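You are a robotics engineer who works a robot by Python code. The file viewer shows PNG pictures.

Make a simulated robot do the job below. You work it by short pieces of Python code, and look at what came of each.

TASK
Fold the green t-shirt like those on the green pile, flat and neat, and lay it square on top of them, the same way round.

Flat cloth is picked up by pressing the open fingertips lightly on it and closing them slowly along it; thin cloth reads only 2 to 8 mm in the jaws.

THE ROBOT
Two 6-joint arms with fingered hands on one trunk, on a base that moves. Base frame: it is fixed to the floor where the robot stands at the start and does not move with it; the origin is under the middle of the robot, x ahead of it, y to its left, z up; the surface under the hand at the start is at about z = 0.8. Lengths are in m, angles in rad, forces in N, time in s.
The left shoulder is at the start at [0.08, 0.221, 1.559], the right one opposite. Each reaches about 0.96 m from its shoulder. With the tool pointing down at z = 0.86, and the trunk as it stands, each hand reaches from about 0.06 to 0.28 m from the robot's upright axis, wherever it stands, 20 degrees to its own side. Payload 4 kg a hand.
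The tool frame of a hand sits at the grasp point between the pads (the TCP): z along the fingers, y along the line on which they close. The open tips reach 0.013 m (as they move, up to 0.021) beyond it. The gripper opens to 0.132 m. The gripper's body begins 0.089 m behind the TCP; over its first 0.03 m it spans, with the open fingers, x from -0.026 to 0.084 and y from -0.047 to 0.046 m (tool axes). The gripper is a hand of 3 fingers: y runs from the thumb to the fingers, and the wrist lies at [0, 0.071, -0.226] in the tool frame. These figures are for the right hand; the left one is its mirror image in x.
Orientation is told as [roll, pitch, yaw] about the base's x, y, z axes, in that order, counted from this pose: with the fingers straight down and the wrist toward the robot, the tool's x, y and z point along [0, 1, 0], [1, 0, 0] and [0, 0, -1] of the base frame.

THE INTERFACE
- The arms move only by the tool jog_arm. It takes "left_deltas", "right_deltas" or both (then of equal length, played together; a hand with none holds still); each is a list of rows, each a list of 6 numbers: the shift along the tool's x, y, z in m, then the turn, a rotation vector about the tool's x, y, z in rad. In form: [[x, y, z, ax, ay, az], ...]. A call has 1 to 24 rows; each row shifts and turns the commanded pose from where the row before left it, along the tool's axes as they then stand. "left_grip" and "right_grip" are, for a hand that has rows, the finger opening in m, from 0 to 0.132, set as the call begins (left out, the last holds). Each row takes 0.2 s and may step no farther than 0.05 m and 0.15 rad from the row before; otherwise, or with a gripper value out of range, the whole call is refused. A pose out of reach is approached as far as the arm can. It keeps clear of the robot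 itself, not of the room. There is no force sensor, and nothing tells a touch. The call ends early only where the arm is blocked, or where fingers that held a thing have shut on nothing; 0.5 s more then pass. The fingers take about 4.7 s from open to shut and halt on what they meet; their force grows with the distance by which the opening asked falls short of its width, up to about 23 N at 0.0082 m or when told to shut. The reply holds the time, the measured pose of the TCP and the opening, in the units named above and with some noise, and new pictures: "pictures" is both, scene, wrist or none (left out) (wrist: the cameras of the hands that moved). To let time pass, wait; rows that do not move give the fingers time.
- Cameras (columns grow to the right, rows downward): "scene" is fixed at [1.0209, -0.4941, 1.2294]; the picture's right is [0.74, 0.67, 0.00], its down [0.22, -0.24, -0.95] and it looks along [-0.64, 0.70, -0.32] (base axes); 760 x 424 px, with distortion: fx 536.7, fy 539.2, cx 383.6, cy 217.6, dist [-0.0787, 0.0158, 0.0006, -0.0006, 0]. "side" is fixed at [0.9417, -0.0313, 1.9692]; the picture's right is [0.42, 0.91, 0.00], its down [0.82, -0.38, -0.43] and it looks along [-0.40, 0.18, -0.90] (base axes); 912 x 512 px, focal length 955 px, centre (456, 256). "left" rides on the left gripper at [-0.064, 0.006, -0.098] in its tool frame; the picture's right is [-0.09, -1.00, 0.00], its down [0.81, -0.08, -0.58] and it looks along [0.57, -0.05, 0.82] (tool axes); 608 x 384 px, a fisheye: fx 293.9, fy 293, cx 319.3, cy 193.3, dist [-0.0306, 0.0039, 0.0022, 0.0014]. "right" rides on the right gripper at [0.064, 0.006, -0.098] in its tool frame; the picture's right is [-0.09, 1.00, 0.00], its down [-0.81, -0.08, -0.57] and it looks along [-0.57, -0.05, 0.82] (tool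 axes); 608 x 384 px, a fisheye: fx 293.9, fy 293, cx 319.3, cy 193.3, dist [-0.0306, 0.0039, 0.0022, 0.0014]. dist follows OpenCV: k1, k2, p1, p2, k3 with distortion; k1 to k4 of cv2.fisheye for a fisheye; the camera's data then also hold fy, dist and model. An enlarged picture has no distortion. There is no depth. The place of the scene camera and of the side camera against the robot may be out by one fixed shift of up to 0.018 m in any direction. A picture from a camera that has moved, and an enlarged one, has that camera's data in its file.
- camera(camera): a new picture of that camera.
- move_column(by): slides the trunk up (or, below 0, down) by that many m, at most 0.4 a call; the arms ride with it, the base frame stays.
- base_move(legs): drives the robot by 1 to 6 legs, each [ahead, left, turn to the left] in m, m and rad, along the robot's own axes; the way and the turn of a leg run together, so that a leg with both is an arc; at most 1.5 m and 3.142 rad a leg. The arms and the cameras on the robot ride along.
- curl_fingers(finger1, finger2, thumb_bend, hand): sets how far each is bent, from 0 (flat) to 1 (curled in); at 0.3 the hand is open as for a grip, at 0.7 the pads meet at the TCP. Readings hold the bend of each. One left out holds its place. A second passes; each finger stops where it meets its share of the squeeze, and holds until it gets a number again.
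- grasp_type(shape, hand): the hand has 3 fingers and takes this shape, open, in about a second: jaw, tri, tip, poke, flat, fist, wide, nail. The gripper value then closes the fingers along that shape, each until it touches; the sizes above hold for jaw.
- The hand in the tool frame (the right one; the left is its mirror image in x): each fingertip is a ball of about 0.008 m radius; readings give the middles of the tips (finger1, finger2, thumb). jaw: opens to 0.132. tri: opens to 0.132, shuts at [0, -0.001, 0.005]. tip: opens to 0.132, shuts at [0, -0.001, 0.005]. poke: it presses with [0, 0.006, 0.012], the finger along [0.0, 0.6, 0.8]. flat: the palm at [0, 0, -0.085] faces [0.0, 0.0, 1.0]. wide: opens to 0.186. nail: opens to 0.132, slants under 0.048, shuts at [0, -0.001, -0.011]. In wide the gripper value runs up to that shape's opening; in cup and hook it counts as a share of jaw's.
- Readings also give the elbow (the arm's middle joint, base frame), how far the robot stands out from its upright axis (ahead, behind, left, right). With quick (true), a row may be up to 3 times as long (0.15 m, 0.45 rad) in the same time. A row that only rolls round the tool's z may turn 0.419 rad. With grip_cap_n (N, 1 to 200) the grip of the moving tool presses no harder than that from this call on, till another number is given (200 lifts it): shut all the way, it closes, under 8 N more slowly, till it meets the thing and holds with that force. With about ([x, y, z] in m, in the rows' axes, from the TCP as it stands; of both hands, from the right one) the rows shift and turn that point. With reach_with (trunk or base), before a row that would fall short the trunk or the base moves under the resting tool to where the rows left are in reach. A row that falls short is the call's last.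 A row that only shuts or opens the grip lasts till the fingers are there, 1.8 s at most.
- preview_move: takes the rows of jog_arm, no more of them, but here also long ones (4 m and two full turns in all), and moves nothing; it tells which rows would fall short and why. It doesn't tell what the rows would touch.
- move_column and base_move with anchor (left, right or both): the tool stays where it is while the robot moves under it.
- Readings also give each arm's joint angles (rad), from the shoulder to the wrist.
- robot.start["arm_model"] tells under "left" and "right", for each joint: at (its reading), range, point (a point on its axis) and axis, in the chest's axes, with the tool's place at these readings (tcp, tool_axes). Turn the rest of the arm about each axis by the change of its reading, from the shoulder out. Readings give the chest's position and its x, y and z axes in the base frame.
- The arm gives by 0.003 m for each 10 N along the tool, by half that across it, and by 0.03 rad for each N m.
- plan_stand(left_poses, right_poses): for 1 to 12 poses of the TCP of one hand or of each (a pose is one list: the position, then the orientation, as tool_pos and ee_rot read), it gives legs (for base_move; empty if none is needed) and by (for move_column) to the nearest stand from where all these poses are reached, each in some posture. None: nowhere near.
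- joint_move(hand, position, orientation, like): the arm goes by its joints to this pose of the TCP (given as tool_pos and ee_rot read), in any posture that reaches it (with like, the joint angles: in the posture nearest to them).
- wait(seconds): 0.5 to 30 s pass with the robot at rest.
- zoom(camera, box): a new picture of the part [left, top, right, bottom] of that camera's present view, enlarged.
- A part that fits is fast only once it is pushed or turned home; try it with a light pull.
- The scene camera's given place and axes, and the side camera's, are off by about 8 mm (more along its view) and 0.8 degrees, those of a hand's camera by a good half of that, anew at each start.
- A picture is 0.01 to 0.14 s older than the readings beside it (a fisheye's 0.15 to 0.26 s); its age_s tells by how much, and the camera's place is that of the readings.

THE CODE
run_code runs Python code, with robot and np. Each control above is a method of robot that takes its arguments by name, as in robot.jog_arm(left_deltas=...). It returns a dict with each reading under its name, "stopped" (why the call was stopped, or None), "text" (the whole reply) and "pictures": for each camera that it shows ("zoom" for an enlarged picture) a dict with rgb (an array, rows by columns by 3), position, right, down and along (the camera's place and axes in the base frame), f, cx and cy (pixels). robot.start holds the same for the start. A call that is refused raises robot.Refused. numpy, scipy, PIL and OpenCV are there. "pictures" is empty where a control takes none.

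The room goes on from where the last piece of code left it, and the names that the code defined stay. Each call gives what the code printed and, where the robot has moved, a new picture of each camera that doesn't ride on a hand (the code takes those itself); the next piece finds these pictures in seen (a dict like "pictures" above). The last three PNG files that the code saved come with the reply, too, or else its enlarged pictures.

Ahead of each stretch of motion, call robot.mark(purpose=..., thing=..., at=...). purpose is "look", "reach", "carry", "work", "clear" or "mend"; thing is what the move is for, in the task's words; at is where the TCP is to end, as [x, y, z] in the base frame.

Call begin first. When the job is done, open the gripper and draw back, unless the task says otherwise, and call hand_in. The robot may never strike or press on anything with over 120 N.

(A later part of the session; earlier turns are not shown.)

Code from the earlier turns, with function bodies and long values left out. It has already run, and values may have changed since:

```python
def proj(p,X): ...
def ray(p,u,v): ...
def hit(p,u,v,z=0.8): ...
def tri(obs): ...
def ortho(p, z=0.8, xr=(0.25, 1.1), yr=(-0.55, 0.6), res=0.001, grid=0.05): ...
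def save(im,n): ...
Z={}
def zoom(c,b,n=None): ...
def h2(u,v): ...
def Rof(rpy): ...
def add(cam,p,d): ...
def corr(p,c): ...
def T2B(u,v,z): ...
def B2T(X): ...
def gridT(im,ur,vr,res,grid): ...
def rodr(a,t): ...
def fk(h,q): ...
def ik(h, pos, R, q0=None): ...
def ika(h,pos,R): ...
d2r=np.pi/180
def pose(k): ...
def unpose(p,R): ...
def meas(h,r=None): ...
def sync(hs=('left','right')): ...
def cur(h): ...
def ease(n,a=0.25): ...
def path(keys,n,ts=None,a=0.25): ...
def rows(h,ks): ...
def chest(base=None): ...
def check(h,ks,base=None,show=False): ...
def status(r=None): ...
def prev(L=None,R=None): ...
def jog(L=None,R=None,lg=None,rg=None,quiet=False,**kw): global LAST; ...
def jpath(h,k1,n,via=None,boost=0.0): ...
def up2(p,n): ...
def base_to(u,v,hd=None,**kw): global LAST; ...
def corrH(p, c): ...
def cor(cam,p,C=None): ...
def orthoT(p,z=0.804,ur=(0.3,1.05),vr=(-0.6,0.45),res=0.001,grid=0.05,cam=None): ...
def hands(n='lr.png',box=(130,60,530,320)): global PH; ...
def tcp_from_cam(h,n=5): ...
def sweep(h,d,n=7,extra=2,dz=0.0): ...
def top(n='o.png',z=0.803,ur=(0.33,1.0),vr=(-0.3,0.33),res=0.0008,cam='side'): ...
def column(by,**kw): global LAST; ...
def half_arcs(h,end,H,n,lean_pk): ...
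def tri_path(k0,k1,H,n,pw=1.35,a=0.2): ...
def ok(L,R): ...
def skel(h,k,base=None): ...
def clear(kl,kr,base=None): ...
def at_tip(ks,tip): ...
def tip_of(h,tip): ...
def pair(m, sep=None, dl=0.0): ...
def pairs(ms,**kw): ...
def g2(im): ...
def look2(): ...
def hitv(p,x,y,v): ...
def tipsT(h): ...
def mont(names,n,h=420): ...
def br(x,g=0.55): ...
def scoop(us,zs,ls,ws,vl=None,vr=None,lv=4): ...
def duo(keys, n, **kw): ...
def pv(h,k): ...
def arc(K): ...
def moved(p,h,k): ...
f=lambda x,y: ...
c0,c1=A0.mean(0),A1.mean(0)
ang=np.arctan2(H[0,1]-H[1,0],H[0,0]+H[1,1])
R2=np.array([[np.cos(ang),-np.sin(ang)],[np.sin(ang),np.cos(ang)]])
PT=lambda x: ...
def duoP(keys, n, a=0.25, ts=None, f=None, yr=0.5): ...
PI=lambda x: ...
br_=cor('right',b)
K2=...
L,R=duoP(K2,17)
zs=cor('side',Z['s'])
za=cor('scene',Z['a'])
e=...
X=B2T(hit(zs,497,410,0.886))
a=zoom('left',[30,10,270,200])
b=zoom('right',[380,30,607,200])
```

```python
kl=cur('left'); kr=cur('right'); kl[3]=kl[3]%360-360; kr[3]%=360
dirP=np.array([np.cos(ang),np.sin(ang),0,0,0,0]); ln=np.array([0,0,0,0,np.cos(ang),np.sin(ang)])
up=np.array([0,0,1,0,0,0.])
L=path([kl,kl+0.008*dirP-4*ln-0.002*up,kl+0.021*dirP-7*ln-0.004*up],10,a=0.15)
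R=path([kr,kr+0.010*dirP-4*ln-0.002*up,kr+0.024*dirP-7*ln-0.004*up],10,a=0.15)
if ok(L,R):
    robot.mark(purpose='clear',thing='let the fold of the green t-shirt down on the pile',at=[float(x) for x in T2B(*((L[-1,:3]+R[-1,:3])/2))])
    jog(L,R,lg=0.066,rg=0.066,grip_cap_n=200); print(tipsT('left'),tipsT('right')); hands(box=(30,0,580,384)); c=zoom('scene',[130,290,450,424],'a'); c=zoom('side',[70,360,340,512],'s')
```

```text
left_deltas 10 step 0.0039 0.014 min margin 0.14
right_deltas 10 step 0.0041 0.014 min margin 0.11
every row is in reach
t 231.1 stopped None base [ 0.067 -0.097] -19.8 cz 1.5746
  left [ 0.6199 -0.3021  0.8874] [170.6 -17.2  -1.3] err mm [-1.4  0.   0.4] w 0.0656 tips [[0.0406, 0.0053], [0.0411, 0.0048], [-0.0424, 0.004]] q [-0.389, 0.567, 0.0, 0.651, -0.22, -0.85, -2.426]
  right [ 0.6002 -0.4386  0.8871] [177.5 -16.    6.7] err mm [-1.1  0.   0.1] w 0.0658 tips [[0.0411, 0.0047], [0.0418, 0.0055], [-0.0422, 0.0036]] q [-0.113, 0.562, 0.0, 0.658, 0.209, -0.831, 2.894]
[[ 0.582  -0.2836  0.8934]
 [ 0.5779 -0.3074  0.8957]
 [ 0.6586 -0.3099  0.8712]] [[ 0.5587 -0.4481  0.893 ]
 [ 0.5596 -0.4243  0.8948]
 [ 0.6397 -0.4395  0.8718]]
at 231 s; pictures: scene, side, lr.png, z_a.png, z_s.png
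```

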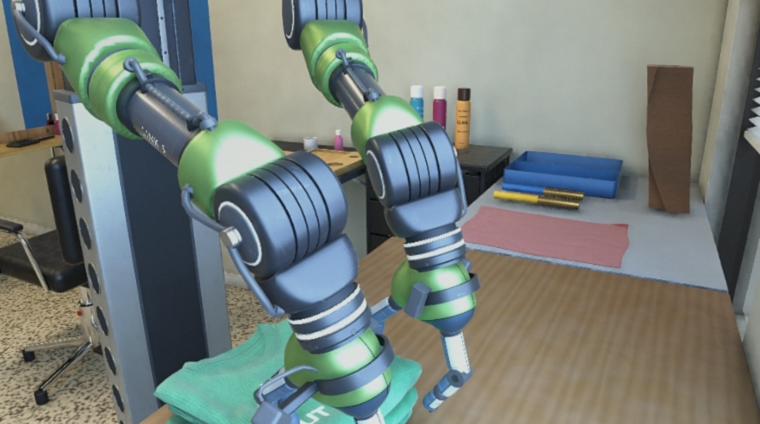

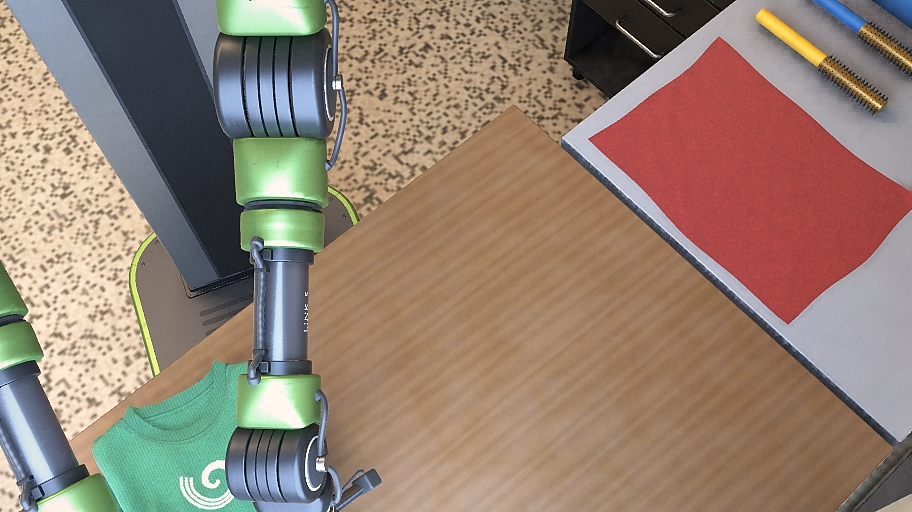

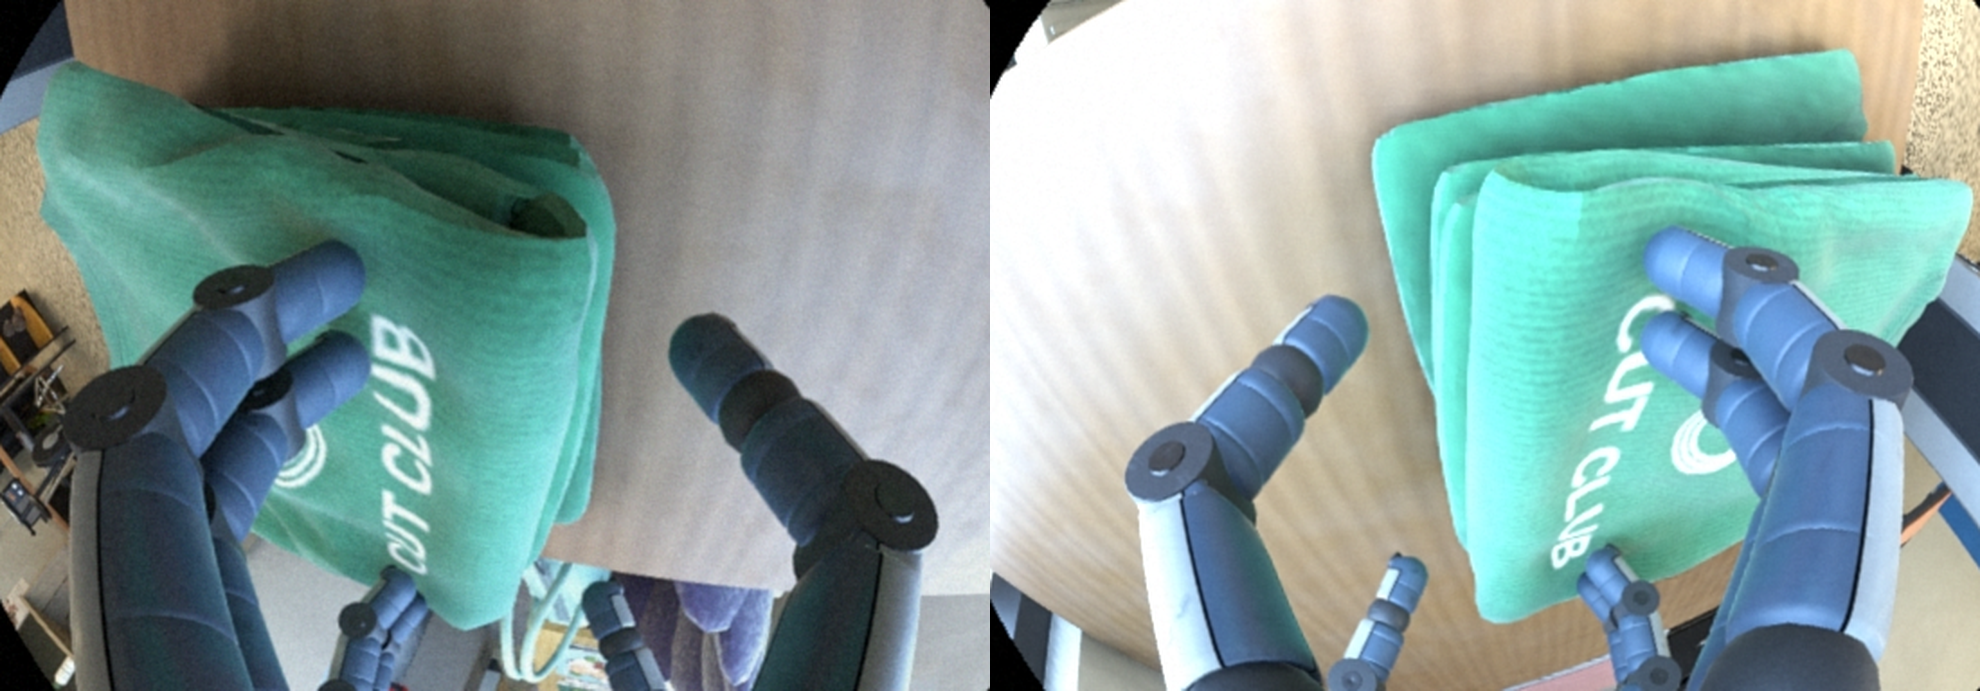

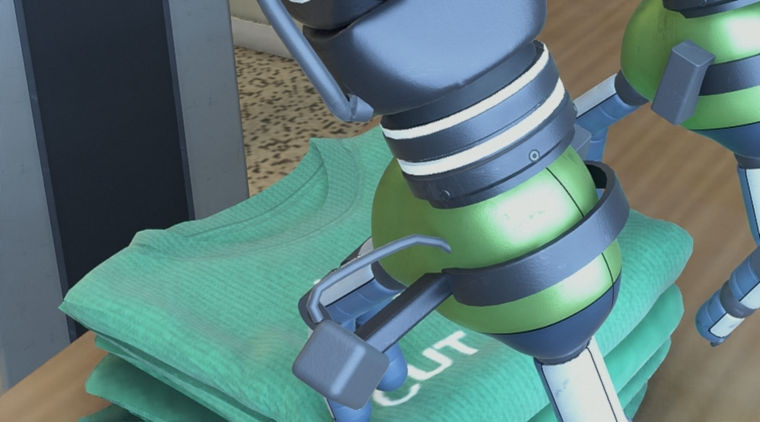

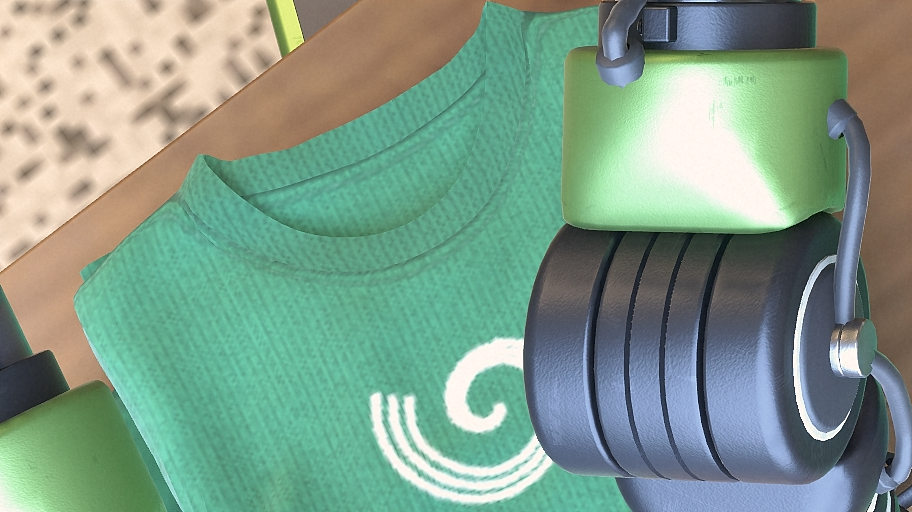

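```python
def two_tip(A,B,tilt,ta,tb):
    # pose with tool points ta,tb on the table-frame line A->B (ta at A), fingers tilted toward +v by tilt
    def fr(a,z):
        a=a/np.linalg.norm(a); z=z-a*(z@a); z/=np.linalg.norm(z); return np.c_[a,z,np.cross(a,z)]
    A=np.array(A,float); B=np.array(B,float); d=(B-A)/np.linalg.norm(B-A); n=np.array([-d[1],d[0],0])
    zt=n*np.sin(tilt*d2r)-np.array([0,0,1.])*np.cos(tilt*d2r)
    Rm=fr(T2B(*d),T2B(*zt))@fr(np.array(tb)-np.array(ta),np.array([0,0,1.])).T
    return unpose(T2B(*A)-Rm@np.array(ta),Rm)
TA,TB=[0.012,0.074,0.005],[0,-0.075,0.004]
def PTs(x,s):  # share s of the pile's shift, as a turn about its fixed point
    ic=np.linalg.solve(np.eye(2)-R2,c1-R2@c0); A=ang*s
    return np.array([[np.cos(A),-np.sin(A)],[np.sin(A),np.cos(A)]])@(np.array(x[:2])-ic)+ic
def pushpose(s,gap,z=0.833,tilt=-35,ve=-0.272):
    k=two_tip([*PTs([0.432,ve+0.008+gap],s),z],[*PTs([0.58,ve+0.008+gap],s),z],tilt,TA,TB); k[3]=k[3]%360-360; return k
k0=pushpose(1,0.028); print(k0.round(3),pushpose(0,0).round(3))
kl=cur('left'); kr=cur('right'); kl[3]=kl[3]%360-360; kr[3]%=360
L=path([kl,kl+[0,0.012,0.022,0,4,-2],[0.57,-0.205,0.905,k0[3]+1,0,-24],k0+[0.004,0.02,0.022,0,0,0],k0],14,ts=[0,0.2,0.55,0.82,1])
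R=path([kr,kr+[0,-0.008,0.022,0,4,1],[0.56,-0.475,0.945,179,0,12],[0.52,-0.49,0.95,180,6,16]],14,ts=[0,0.2,0.6,1])
for k in L:
    p_,R_=pose(k); print([B2T(p_+R_@np.array(t)).round(3).tolist() for t in(TA,TB)])
print(min(clear(x,y) for x,y in zip(L,R)),check('left',[pushpose(s,0) for s in(1,0.5,0)]))
ok(L,R)
```

```text
[   0.534   -0.209    0.833 -196.496   -7.097  -34.365] [   0.507   -0.256    0.833 -184.873   -0.468  -34.999]
[[0.548, -0.302, 0.907], [0.691, -0.314, 0.865]]
[[0.548, -0.3, 0.914], [0.691, -0.313, 0.874]]
[[0.548, -0.294, 0.921], [0.692, -0.307, 0.885]]
[[0.546, -0.284, 0.92], [0.692, -0.298, 0.89]]
[[0.535, -0.261, 0.914], [0.683, -0.278, 0.896]]
[[0.519, -0.232, 0.906], [0.667, -0.253, 0.903]]
[[0.503, -0.207, 0.899], [0.65, -0.232, 0.909]]
[[0.49, -0.196, 0.895], [0.637, -0.222, 0.907]]
[[0.478, -0.189, 0.882], [0.625, -0.215, 0.89]]
[[0.467, -0.185, 0.865], [0.615, -0.21, 0.867]]
[[0.462, -0.184, 0.851], [0.61, -0.209, 0.851]]
[[0.46, -0.192, 0.841], [0.608, -0.217, 0.841]]
[[0.459, -0.2, 0.835], [0.607, -0.225, 0.835]]
[[0.459, -0.204, 0.833], [0.607, -0.229, 0.833]]
(0.056, 2, 2) [-0.06, 0.3, 0.89]
left_deltas 14 step 0.0316 0.143 min margin -0.07
right_deltas 14 step 0.0157 0.056 min margin 0.11
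left hand would fall short: row 9, 10 (row 9: joint 6 at its end (1 is at the shoulder); short by 0.004 m and 0.017 rad; another posture of the arm reaches the last pose; with reach_with the robot looks for a place from which the rows are in reach)
left fingertips at the last pose, as now bent (base frame): [[0.53, -0.041, 0.821], [0.53, -0.061, 0.835], [0.612, -0.046, 0.832]]
right fingertips at the last pose, as now bent (base frame): [[0.603, -0.34, 0.938], [0.595, -0.318, 0.945], [0.678, -0.306, 0.951]]
at 231 s; pictures: scene, side
```

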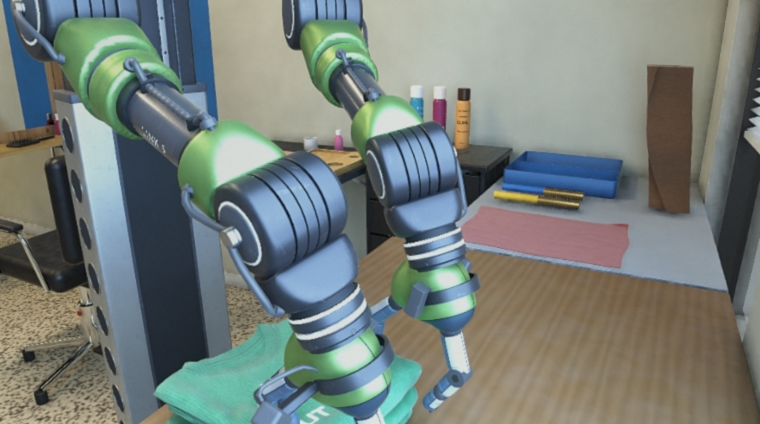

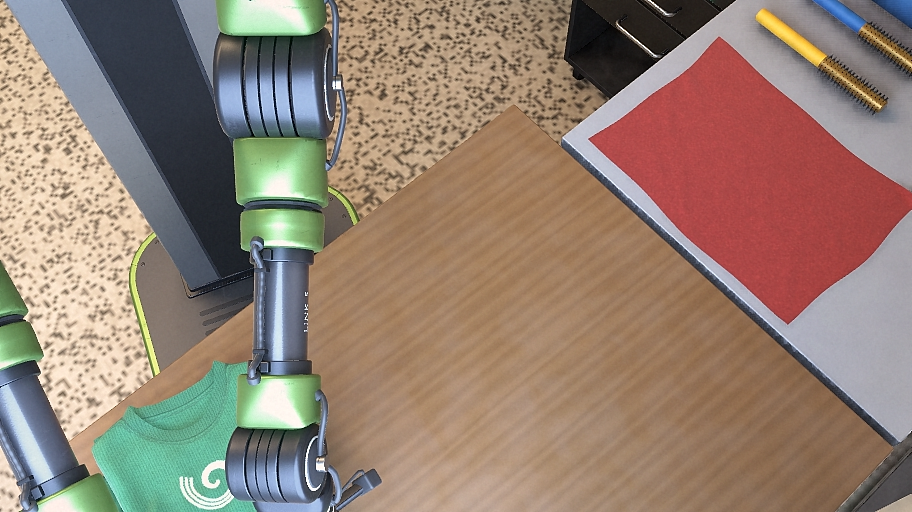

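```python
for t in(-35,-28,-22,-15):
    print(t); check('left',[pushpose(1,0.028,tilt=t),pushpose(1,0,tilt=t),pushpose(0.5,0,tilt=t),pushpose(0,0,tilt=t)],show=True)
```

```text
-35
[   0.534   -0.209    0.833 -196.496   -7.097  -34.365] [-0.14 -0.06  0.    1.19  0.87 -0.35  2.9 ] 0.1
[   0.53    -0.236    0.833 -196.496   -7.097  -34.365] [-0.22 -0.04  0.    1.16  0.75 -0.29  3.06] -0.06
[   0.518   -0.246    0.833 -190.707   -3.808  -34.82 ] [-0.3  -0.07  0.    1.2   0.31 -0.21 -2.7 ] 0.3
[   0.507   -0.256    0.833 -184.873   -0.468  -34.999] [-0.39 -0.09  0.    1.22 -0.34 -0.22 -1.96] 0.89
-28
[   0.534   -0.209    0.834 -195.615   -5.478  -27.504] [-0.21 -0.07  0.    1.25  0.39 -0.36 -2.96] 0.04
[   0.53    -0.237    0.834 -195.615   -5.478  -27.504] [-0.29 -0.04  0.    1.21  0.23 -0.33 -2.76] 0.25
[   0.518   -0.246    0.834 -190.224   -2.972  -27.857] [-0.36 -0.06  0.    1.24 -0.14 -0.33 -2.3 ] 0.7
[   0.507   -0.257    0.834 -184.808   -0.434  -27.999] [-0.45 -0.07  0.    1.25 -0.48 -0.38 -1.88] 0.95
-22
[   0.534   -0.209    0.835 -195.064   -4.25   -21.609] [-0.27 -0.06  0.    1.28  0.06 -0.42 -2.68] 0.33
[   0.53    -0.237    0.835 -195.064   -4.25   -21.609] [-0.35 -0.02  0.    1.24 -0.07 -0.41 -2.5 ] 0.5
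[   0.518   -0.246    0.835 -189.919   -2.342  -21.884] [-0.42 -0.04  0.    1.25 -0.33 -0.44 -2.16] 0.84
[   0.507   -0.257    0.835 -184.759   -0.413  -21.999] [-0.49 -0.04  0.    1.26 -0.54 -0.51 -1.87] 0.97
-15
[   0.534   -0.209    0.836 -194.608   -2.942  -14.72 ] [-0.34 -0.04  0.    1.29 -0.21 -0.51 -2.46] 0.54
[   0.53    -0.237    0.836 -194.608   -2.942  -14.72 ] [-0.41  0.    0.    1.24 -0.3  -0.53 -2.33] 0.67
[   0.518   -0.247    0.836 -189.661   -1.676  -14.913] [-0.48 -0.01  0.    1.25 -0.46 -0.58 -2.08] 0.92
[   0.507   -0.257    0.836 -184.707   -0.397  -15.   ] [-0.54 -0.    0.    1.25 -0.59 -0.65 -1.87] 0.94
at 231 s; pictures: none, as the robot has not moved
```

```python
TI=-22
k0=pushpose(1,0.028,tilt=TI)
L=path([kl,kl+[0,0.012,0.022,0,4,-2],[0.57,-0.208,0.908,k0[3]+2,-4,-16],k0+[0.004,0.014,0.024,0,0,1],k0],14,ts=[0,0.2,0.55,0.82,1])
if ok(L,R):
    robot.mark(purpose='mend',thing='green pile: push its two turned shirts back square',at=[float(x) for x in T2B(*k0[:3])])
    jog(L,R,lg=0.132); print(tipsT('left')); hands(box=(30,0,580,384)); c=zoom('scene',[130,290,450,424],'a'); c=zoom('side',[70,340,375,512],'s')
```

```text
left_deltas 14 step 0.0309 0.09 min margin 0.17
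right_deltas 14 step 0.0157 0.056 min margin 0.11
every row is in reach
t 234.2 stopped None base [ 0.067 -0.097] -19.8 cz 1.5746
  left [ 0.5331 -0.2084  0.8356] [165.   -4.1 -21.6] err mm [-1.2  0.7  0.7] w 0.132 tips [[0.0744, 0.0064], [0.0737, 0.0062], [-0.0741, 0.0043]] q [-0.274, -0.063, 0.0, 1.279, 0.054, -0.41, -2.669]
  right [ 0.5183 -0.4901  0.9509] [179.7   6.1  15.8] err mm [-1.7 -0.1  0.9] w 0.0658 tips [[0.0411, 0.0047], [0.0418, 0.0055], [-0.0422, 0.0036]] q [0.192, 0.101, 0.0, 1.449, 0.693, -1.019, 2.484]
[[ 0.4631 -0.1826  0.8237]
 [ 0.4585 -0.2033  0.8324]
 [ 0.6048 -0.2276  0.8333]]
at 234 s; pictures: scene, side, lr.png, z_a.png, z_s.png
```

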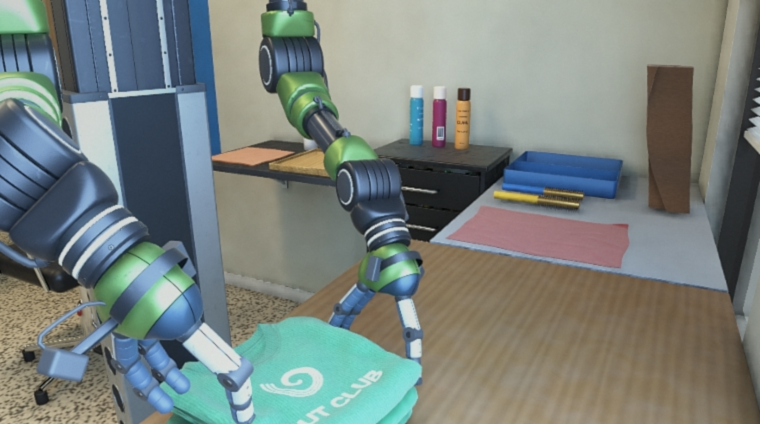

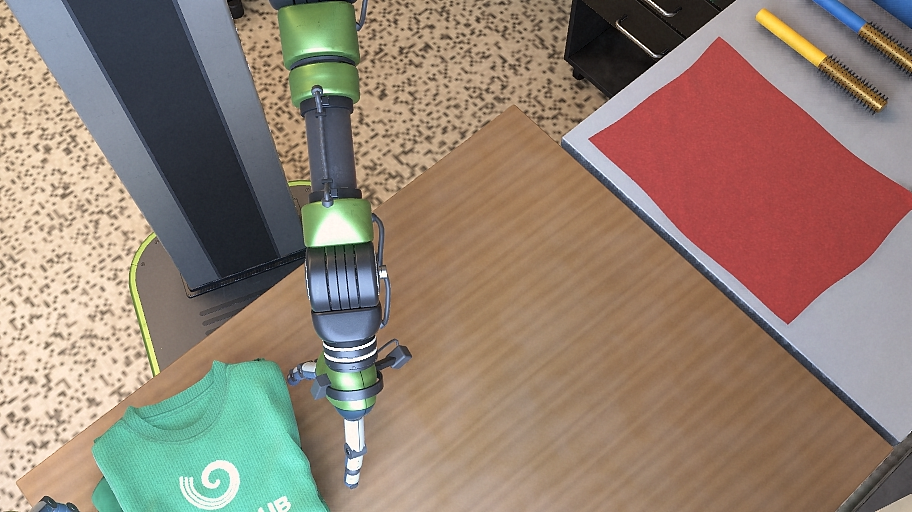

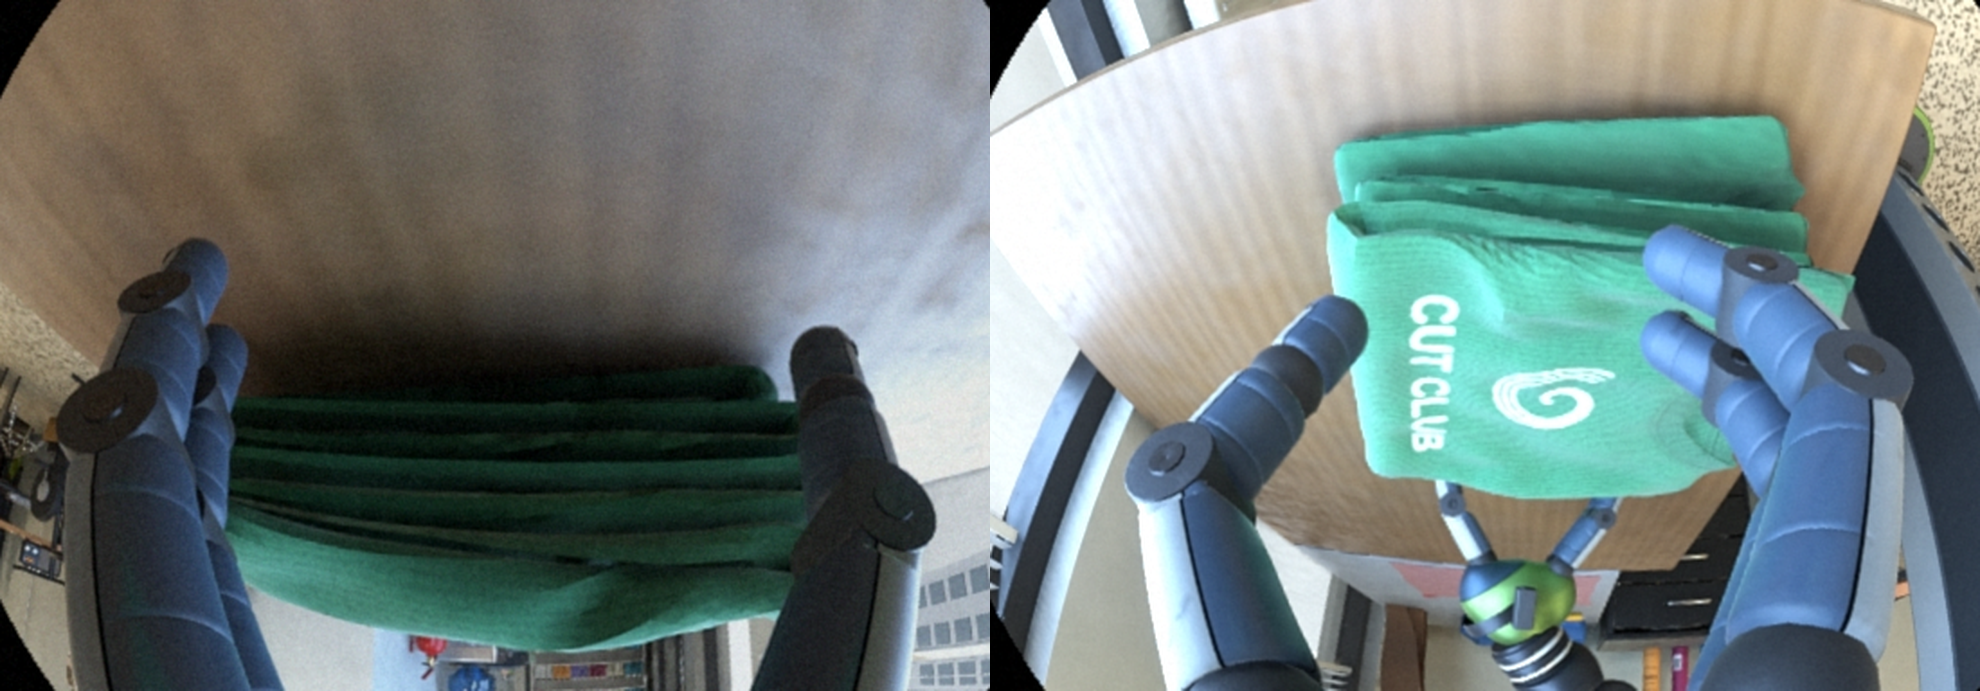

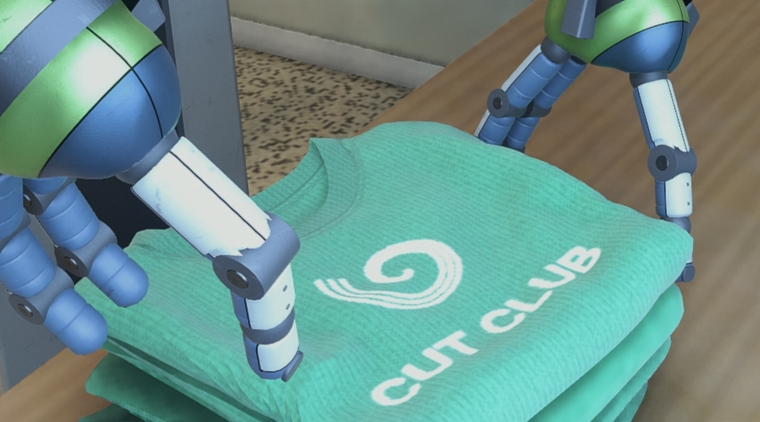

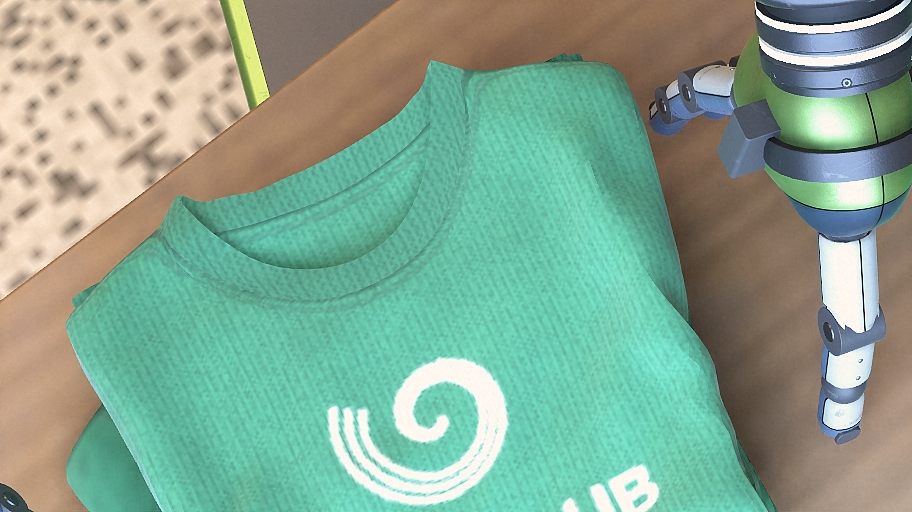

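```python
zs=cor('side',Z['s']); za=cor('scene',Z['a']); pl=cor('left',PH['left']); pr=cor('right',PH['right'])
for nm,xy,z in [('shL',(612,66),0.875),('edgeL1',(650,140),0.872),('edgeL2',(688,315),0.87),('edgeL3',(712,365),0.885),('edgeL4',(745,465),0.88),('hemL',(582,56),0.866),('tipL',(432,61),0.88),('tipR',(180,196),0.878),('shR',(67,325),0.88),('edgeR',(158,510),0.878)]:
    X=B2T(hit(zs,*xy,z)); print(nm,X.round(3),PI(X).round(3))
a=zoom('left',[140,180,480,384]); save(br(a['rgb'],0.45),'a.png'); Z['lb']=a
b=zoom('right',[200,50,520,230]); save(g2(b['rgb']),'b.png'); Z['rb']=b
ims=[orthoT(PH['right'],cam='right',z=0.882,ur=(0.33,0.70),vr=(-0.53,-0.17),res=0.0005),orthoT(robot.camera(camera='side')['pictures']['side'],cam='side',z=0.88,ur=(0.33,0.70),vr=(-0.53,-0.17),res=0.0005)]
save(np.hstack(ims),'o.png')
```

```text
shL [ 0.442 -0.21   0.875] [ 0.416 -0.246]
edgeL1 [ 0.476 -0.218  0.872] [ 0.451 -0.247]
edgeL2 [ 0.544 -0.251  0.87 ] [ 0.523 -0.268]
edgeL3 [ 0.57  -0.256  0.885] [ 0.55  -0.269]
edgeL4 [ 0.608 -0.271  0.88 ] [ 0.59  -0.277]
hemL [ 0.426 -0.216  0.866] [ 0.401 -0.254]
tipL [ 0.392 -0.265  0.88 ] [ 0.376 -0.307]
tipR [ 0.371 -0.374  0.878] [ 0.373 -0.419]
shR [ 0.386 -0.437  0.88 ] [ 0.399 -0.478]
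edgeR [ 0.471 -0.45   0.878] [ 0.484 -0.476]
at 234 s; pictures: a.png, b.png, o.png
```

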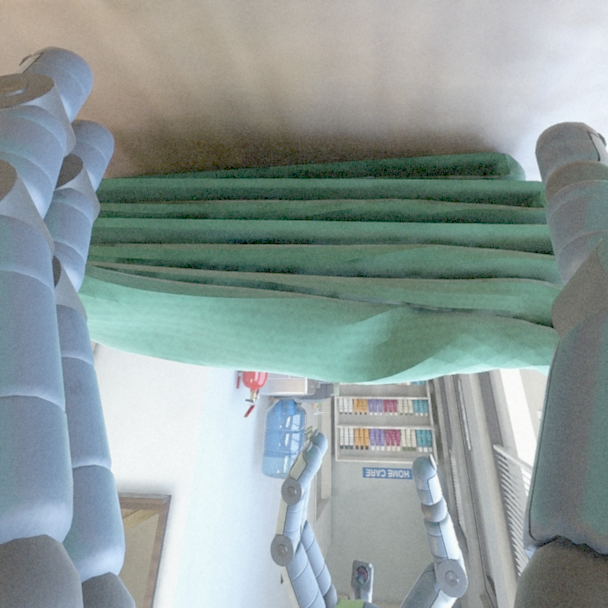

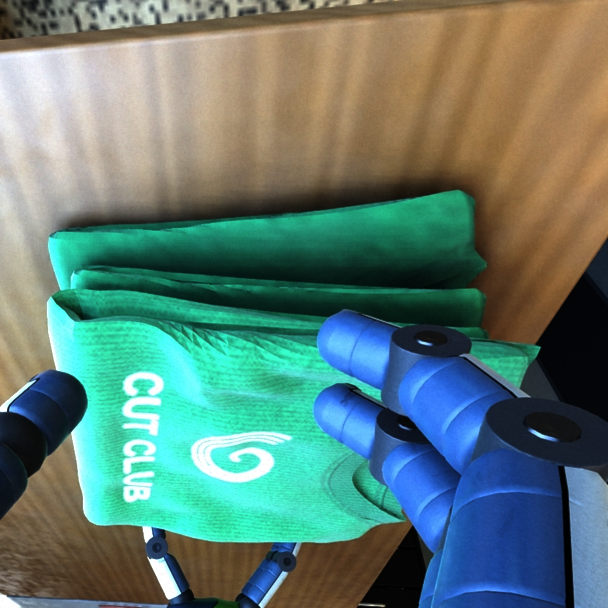

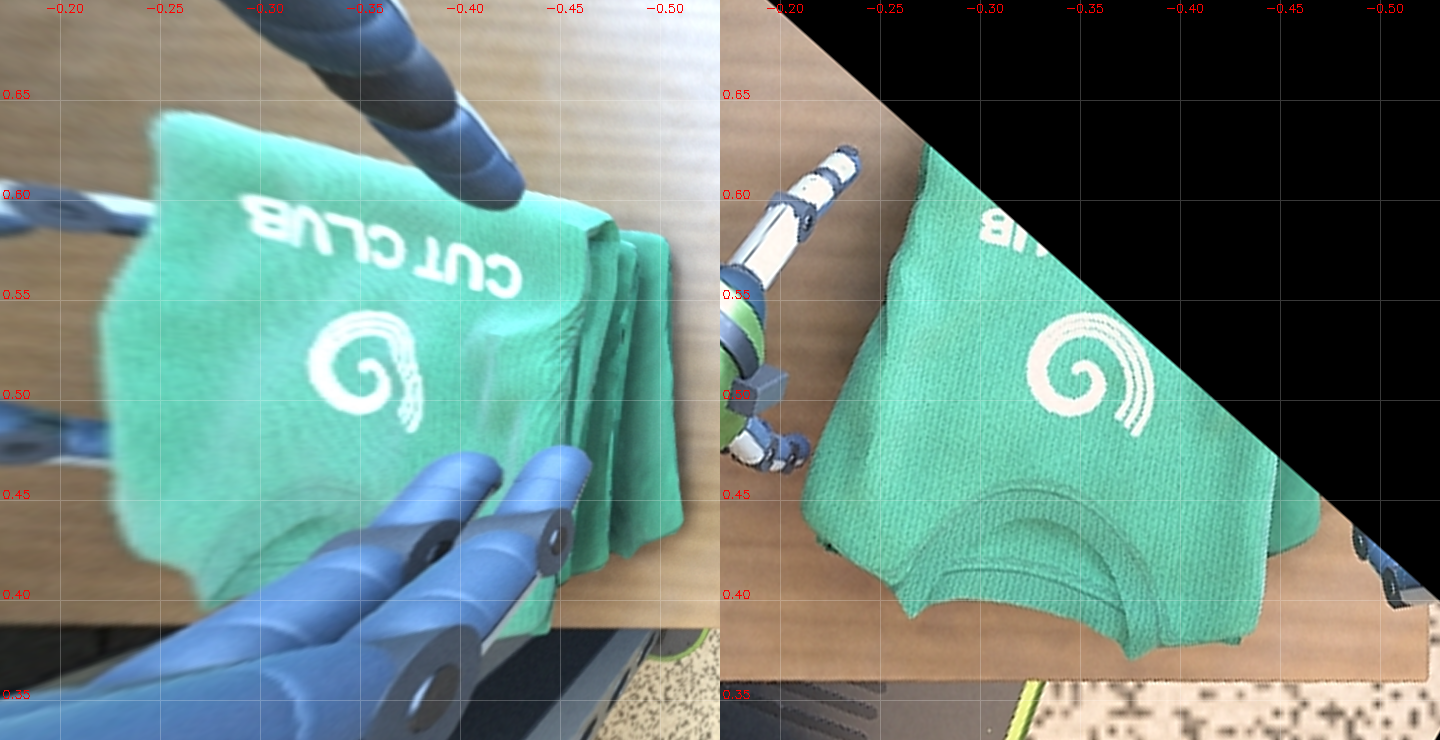

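```python
e_=ease(15,0.2); tot=0.028+0.037
L=np.array([pushpose(1,0.028-x*tot,tilt=TI,ve=-0.270) if x*tot<0.028 else pushpose(1-(x*tot-0.028)/0.037,0,tilt=TI,ve=-0.270) for x in e_])
if ok(L,None):
    robot.mark(purpose='mend',thing='green pile: push its two turned shirts back square',at=[float(x) for x in T2B(*L[-1,:3])])
    jog(L,None); print(tipsT('left')); hands(box=(30,0,580,384)); c=zoom('scene',[130,290,450,424],'a'); c=zoom('side',[70,340,375,512],'s')
```

```text
left_deltas 15 step 0.0051 0.023 min margin 0.32
every row is in reach
t 237.6 stopped None base [ 0.067 -0.097] -19.8 cz 1.5746
  left [ 0.5053 -0.2539  0.8355] [175.3  -0.2 -21.9] err mm [-1.5  0.9  0.6] w 0.132 tips [[0.0744, 0.0064], [0.0755, 0.0052], [-0.0741, 0.0043]] q [-0.492, -0.051, 0.0, 1.265, -0.55, -0.504, -1.854]
  right [ 0.5182 -0.4901  0.9508] [179.8   6.   15.8] err mm [-1.8 -0.1  0.8] w 0.0658 tips [[0.0411, 0.0047], [0.0418, 0.0055], [-0.0422, 0.0036]] q [0.192, 0.103, 0.0, 1.449, 0.693, -1.019, 2.484]
[[ 0.432  -0.2401  0.8236]
 [ 0.4291 -0.2605  0.8331]
 [ 0.5791 -0.2609  0.8332]]
at 238 s; pictures: scene, side, lr.png, z_a.png, z_s.png
```

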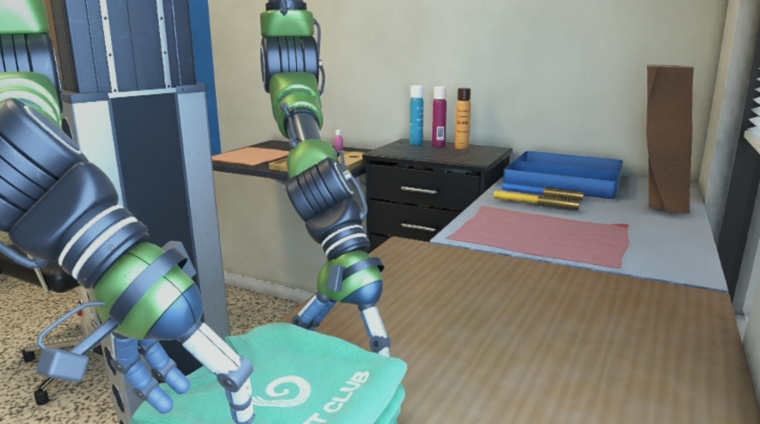

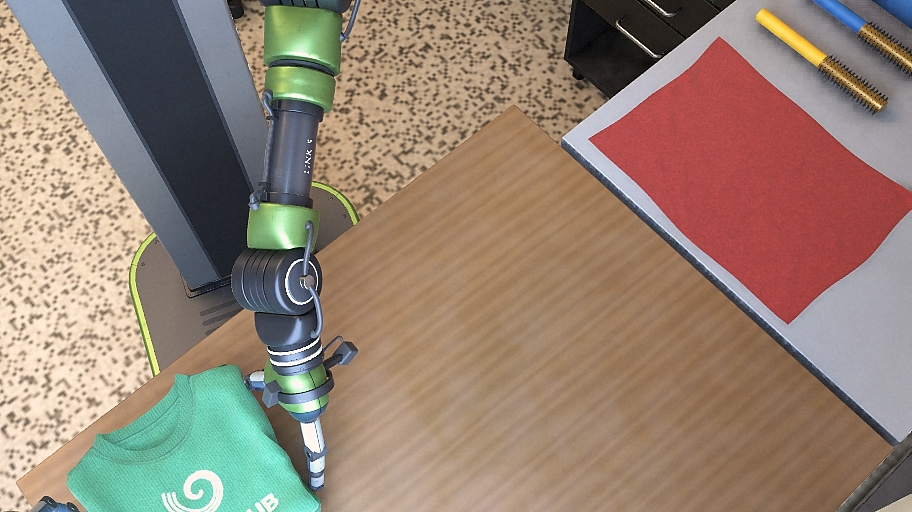

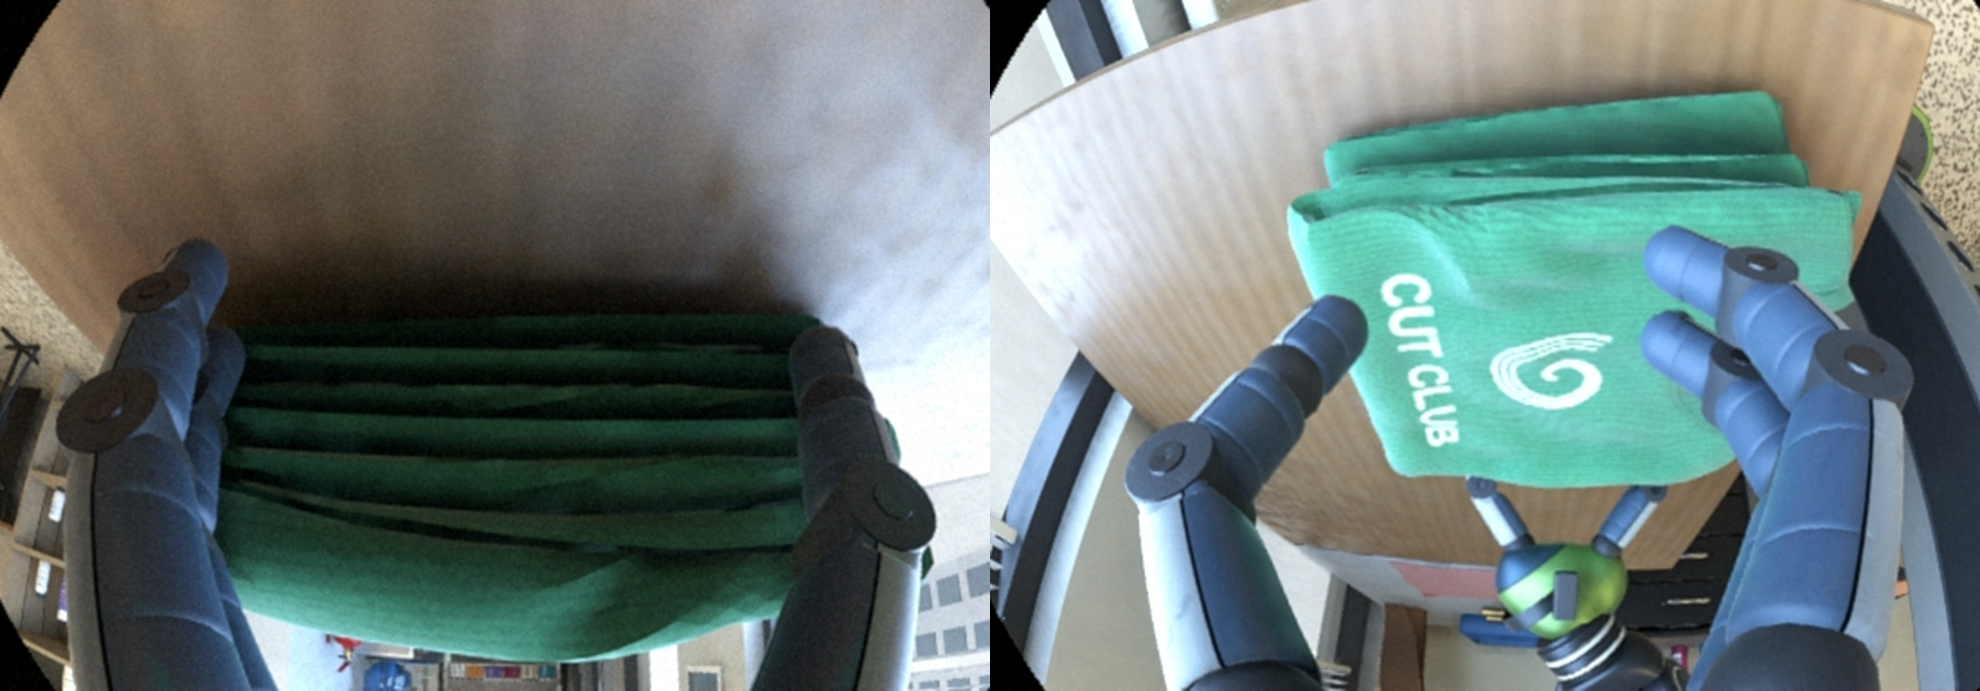

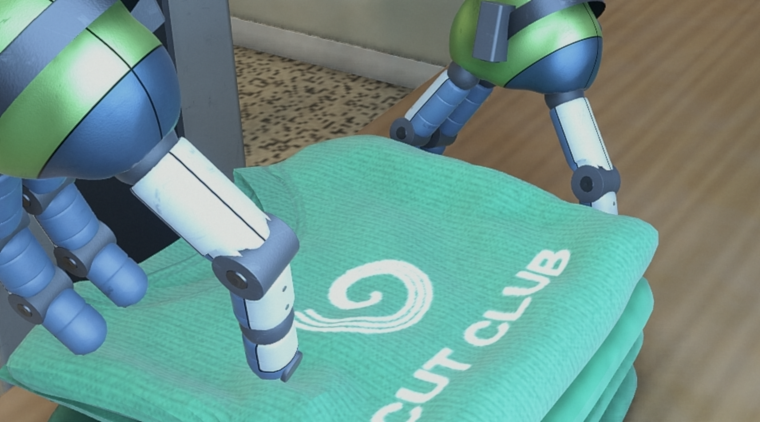

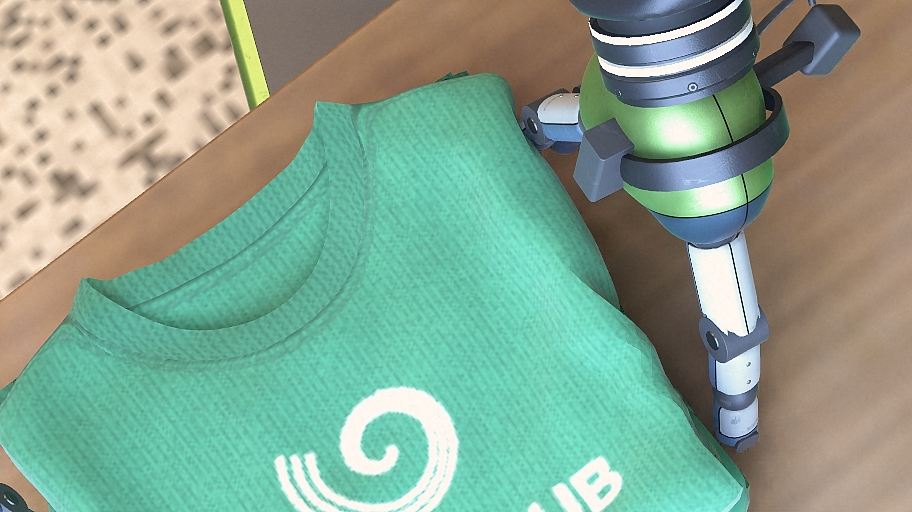

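```python
pr=cor('right',PH['right']); zs=cor('side',Z['s']); za=cor('scene',Z['a'])
for nm,p0_,p1_,z in [('bot far',(1340,152),(1328,148),0.812),('bot near',(1785,120),(1772,93),0.812),('mid far',(1360,183),(1333,182),0.832),('mid near',(1805,215),(1803,158),0.832)]:
    a0=B2T(hit(pr,*f(p0_[0]-990,p0_[1]),z)); a1=B2T(hit(pr,*f(p1_[0]-990,p1_[1]),z))
    print(nm,'orig',(PI(a0) if nm[0]=='m' else a0[:2]).round(4),'now',a1[:2].round(4))
for nm,xy,z in [('shL',(500,76),0.875),('edgeL1',(535,145),0.872),('edgeL2',(620,305),0.87),('edgeL3',(655,355),0.885),('foldL',(748,485),0.875),('hemL',(466,71),0.866),('tipL',(317,101),0.88),('tipR',(80,278),0.878),('shR',(0,415),0.88),('edgeR',(50,505),0.878)]:
    X=B2T(hit(zs,*xy,z)); print(nm,X.round(3))
b=zoom('right',[160,30,520,250]); save(g2(b['rgb']),'b.png'); Z['rb']=b
ims=[orthoT(PH['right'],cam='right',z=0.882,ur=(0.33,0.70),vr=(-0.55,-0.19),res=0.0005),orthoT(robot.camera(camera='side')['pictures']['side'],cam='side',z=0.88,ur=(0.33,0.70),vr=(-0.55,-0.19),res=0.0005)]
save(np.hstack(ims),'o.png')
a=zoom('left',[140,150,480,384]); save(br(a['rgb'],0.45),'a.png'); Z['lb']=a
```

```text
bot far orig [ 0.6157 -0.4632] now [ 0.6215 -0.4665]
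bot near orig [ 0.4017 -0.4774] now [ 0.4108 -0.4907]
mid far orig [ 0.6129 -0.461 ] now [ 0.6139 -0.458 ]
mid near orig [ 0.4005 -0.4775] now [ 0.3979 -0.4687]
shL [ 0.414 -0.247  0.875]
edgeL1 [ 0.447 -0.254  0.872]
edgeL2 [ 0.522 -0.268  0.87 ]
edgeL3 [ 0.552 -0.271  0.885]
foldL [ 0.614 -0.274  0.875]
hemL [ 0.399 -0.256  0.866]
tipL [ 0.375 -0.31   0.88 ]
tipR [ 0.373 -0.423  0.878]
shR [ 0.399 -0.475  0.88 ]
edgeR [ 0.441 -0.48   0.878]
at 238 s; pictures: b.png, o.png, a.png
```

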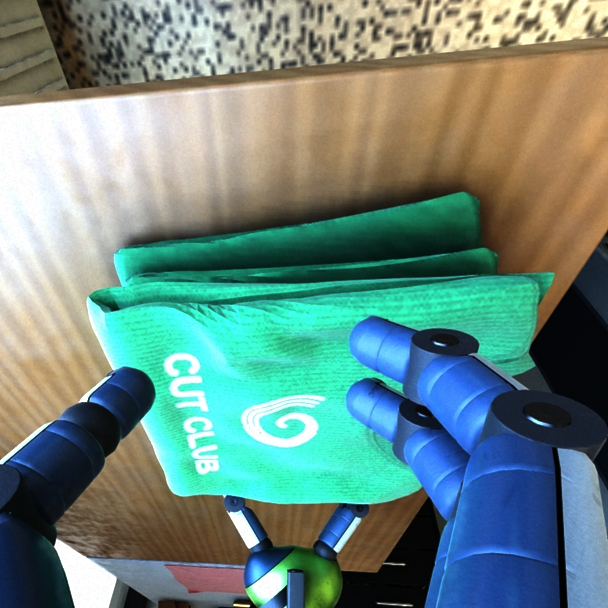

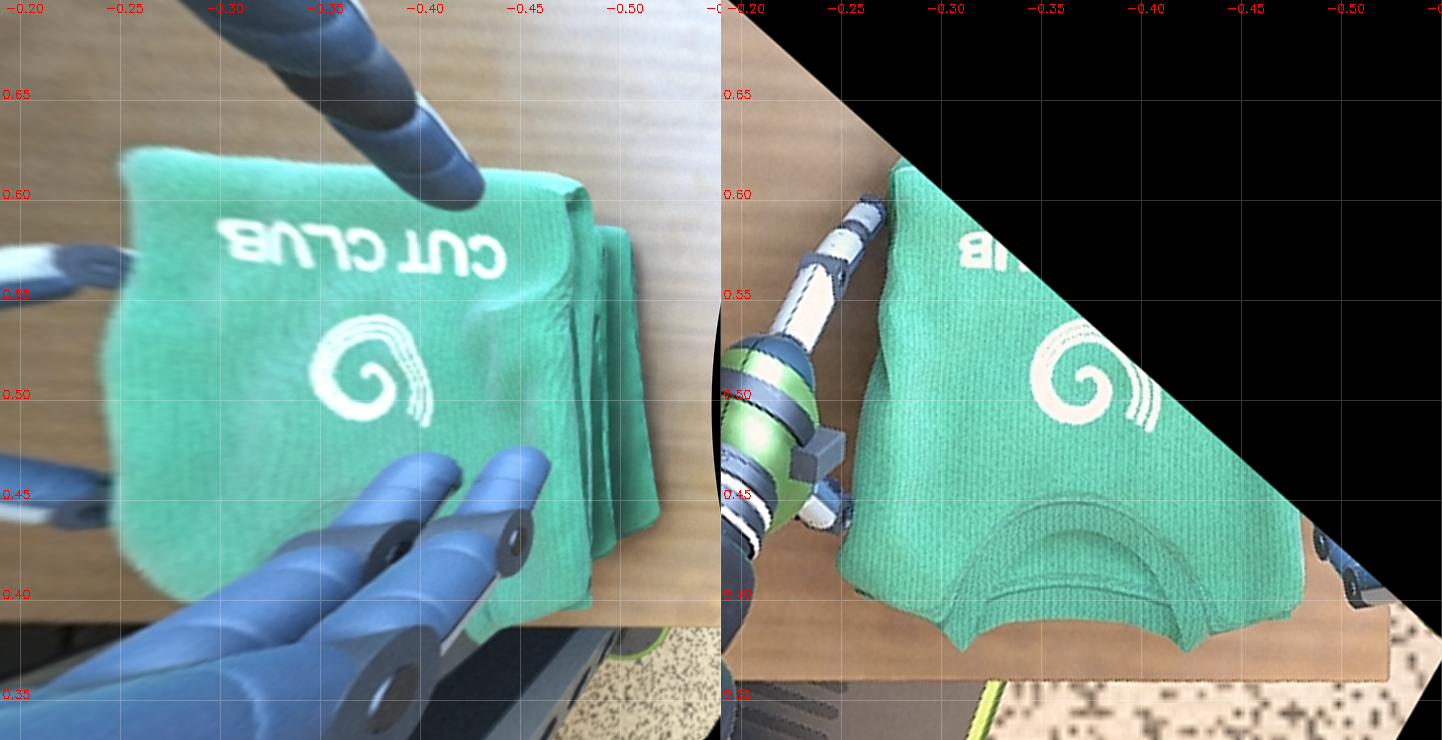

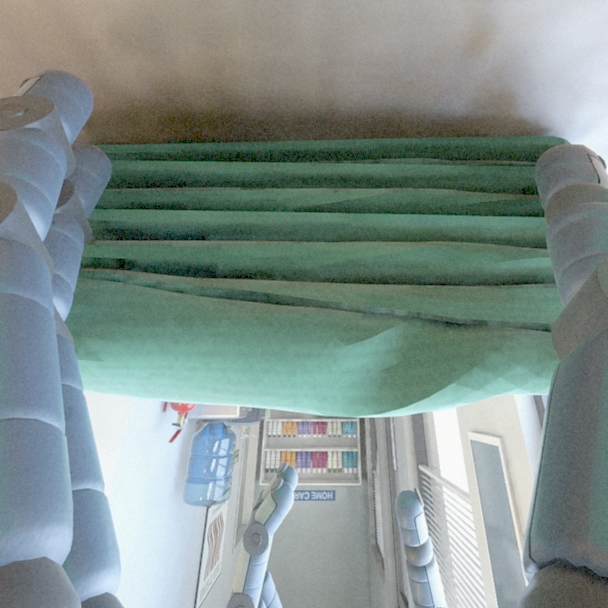

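```python
TAR=[-0.012,0.074,0.005]
def rpose(vn,vf,tilt,z=0.814,u=0.44):
    k=two_tip([u,vn-0.008,z],[u+0.148,vf-0.008,z+0.002],tilt,TAR,TB); k[3]%=360; return k
r0=rpose(-0.505,-0.497,8); r1=rpose(-0.478,-0.478,3)
kr=cur('right'); kr[3]%=360
R=path([kr,[0.516,-0.522,0.915,182,3,13],r0+[0,-0.004,0.03,0,0,1],r0],12,ts=[0,0.35,0.75,1])
print(r0.round(3),r1.round(3),check('right',[r0,r1]))
for k in R[::2]:
    p_,R_=pose(k); print([B2T(p_+R_@np.array(t)).round(3).tolist() for t in(TAR,TB)])
if ok(None,R):
    robot.mark(purpose='mend',thing='green pile: square it between both hands',at=[float(x) for x in T2B(*r1[:3])])
    jog(None,R,rg=0.132); print(tipsT('right')); hands(box=(30,0,580,384)); c=zoom('scene',[130,290,450,424],'a'); c=zoom('side',[30,340,335,512],'s')
```

```text
[  0.515  -0.516   0.819 187.783  -0.049   8.009] [  0.515  -0.492   0.819 184.625   0.39    3.   ] [0.31, 0.48]
[[0.446, -0.481, 0.939], [0.595, -0.492, 0.952]]
[[0.443, -0.502, 0.925], [0.592, -0.512, 0.935]]
[[0.442, -0.512, 0.902], [0.591, -0.518, 0.909]]
[[0.44, -0.516, 0.868], [0.59, -0.512, 0.871]]
[[0.44, -0.516, 0.837], [0.589, -0.508, 0.839]]
[[0.44, -0.514, 0.817], [0.589, -0.505, 0.819]]
right_deltas 12 step 0.0185 0.04 min margin 0.31
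every row is in reach
t 240.6 stopped None base [ 0.067 -0.097] -19.8 cz 1.5746
  left [ 0.505  -0.2539  0.8354] [175.3  -0.3 -21.9] err mm [-1.8  0.8  0.5] w 0.132 tips [[0.0744, 0.0064], [0.0739, 0.0046], [-0.0741, 0.0043]] q [-0.492, -0.051, 0.0, 1.265, -0.548, -0.504, -1.857]
  right [ 0.5128 -0.5158  0.8191] [-172.4    0.2    8. ] err mm [-2.2 -0.3  0.5] w 0.1312 tips [[0.0739, 0.0052], [0.0742, 0.0052], [-0.0755, 0.0037]] q [0.183, 0.29, 0.0, 0.829, 0.805, -0.742, 2.023]
[[ 0.4412 -0.537   0.8109]
 [ 0.4377 -0.5137  0.8142]
 [ 0.5877 -0.5056  0.8167]]
at 241 s; pictures: scene, side, lr.png, z_a.png, z_s.png
```

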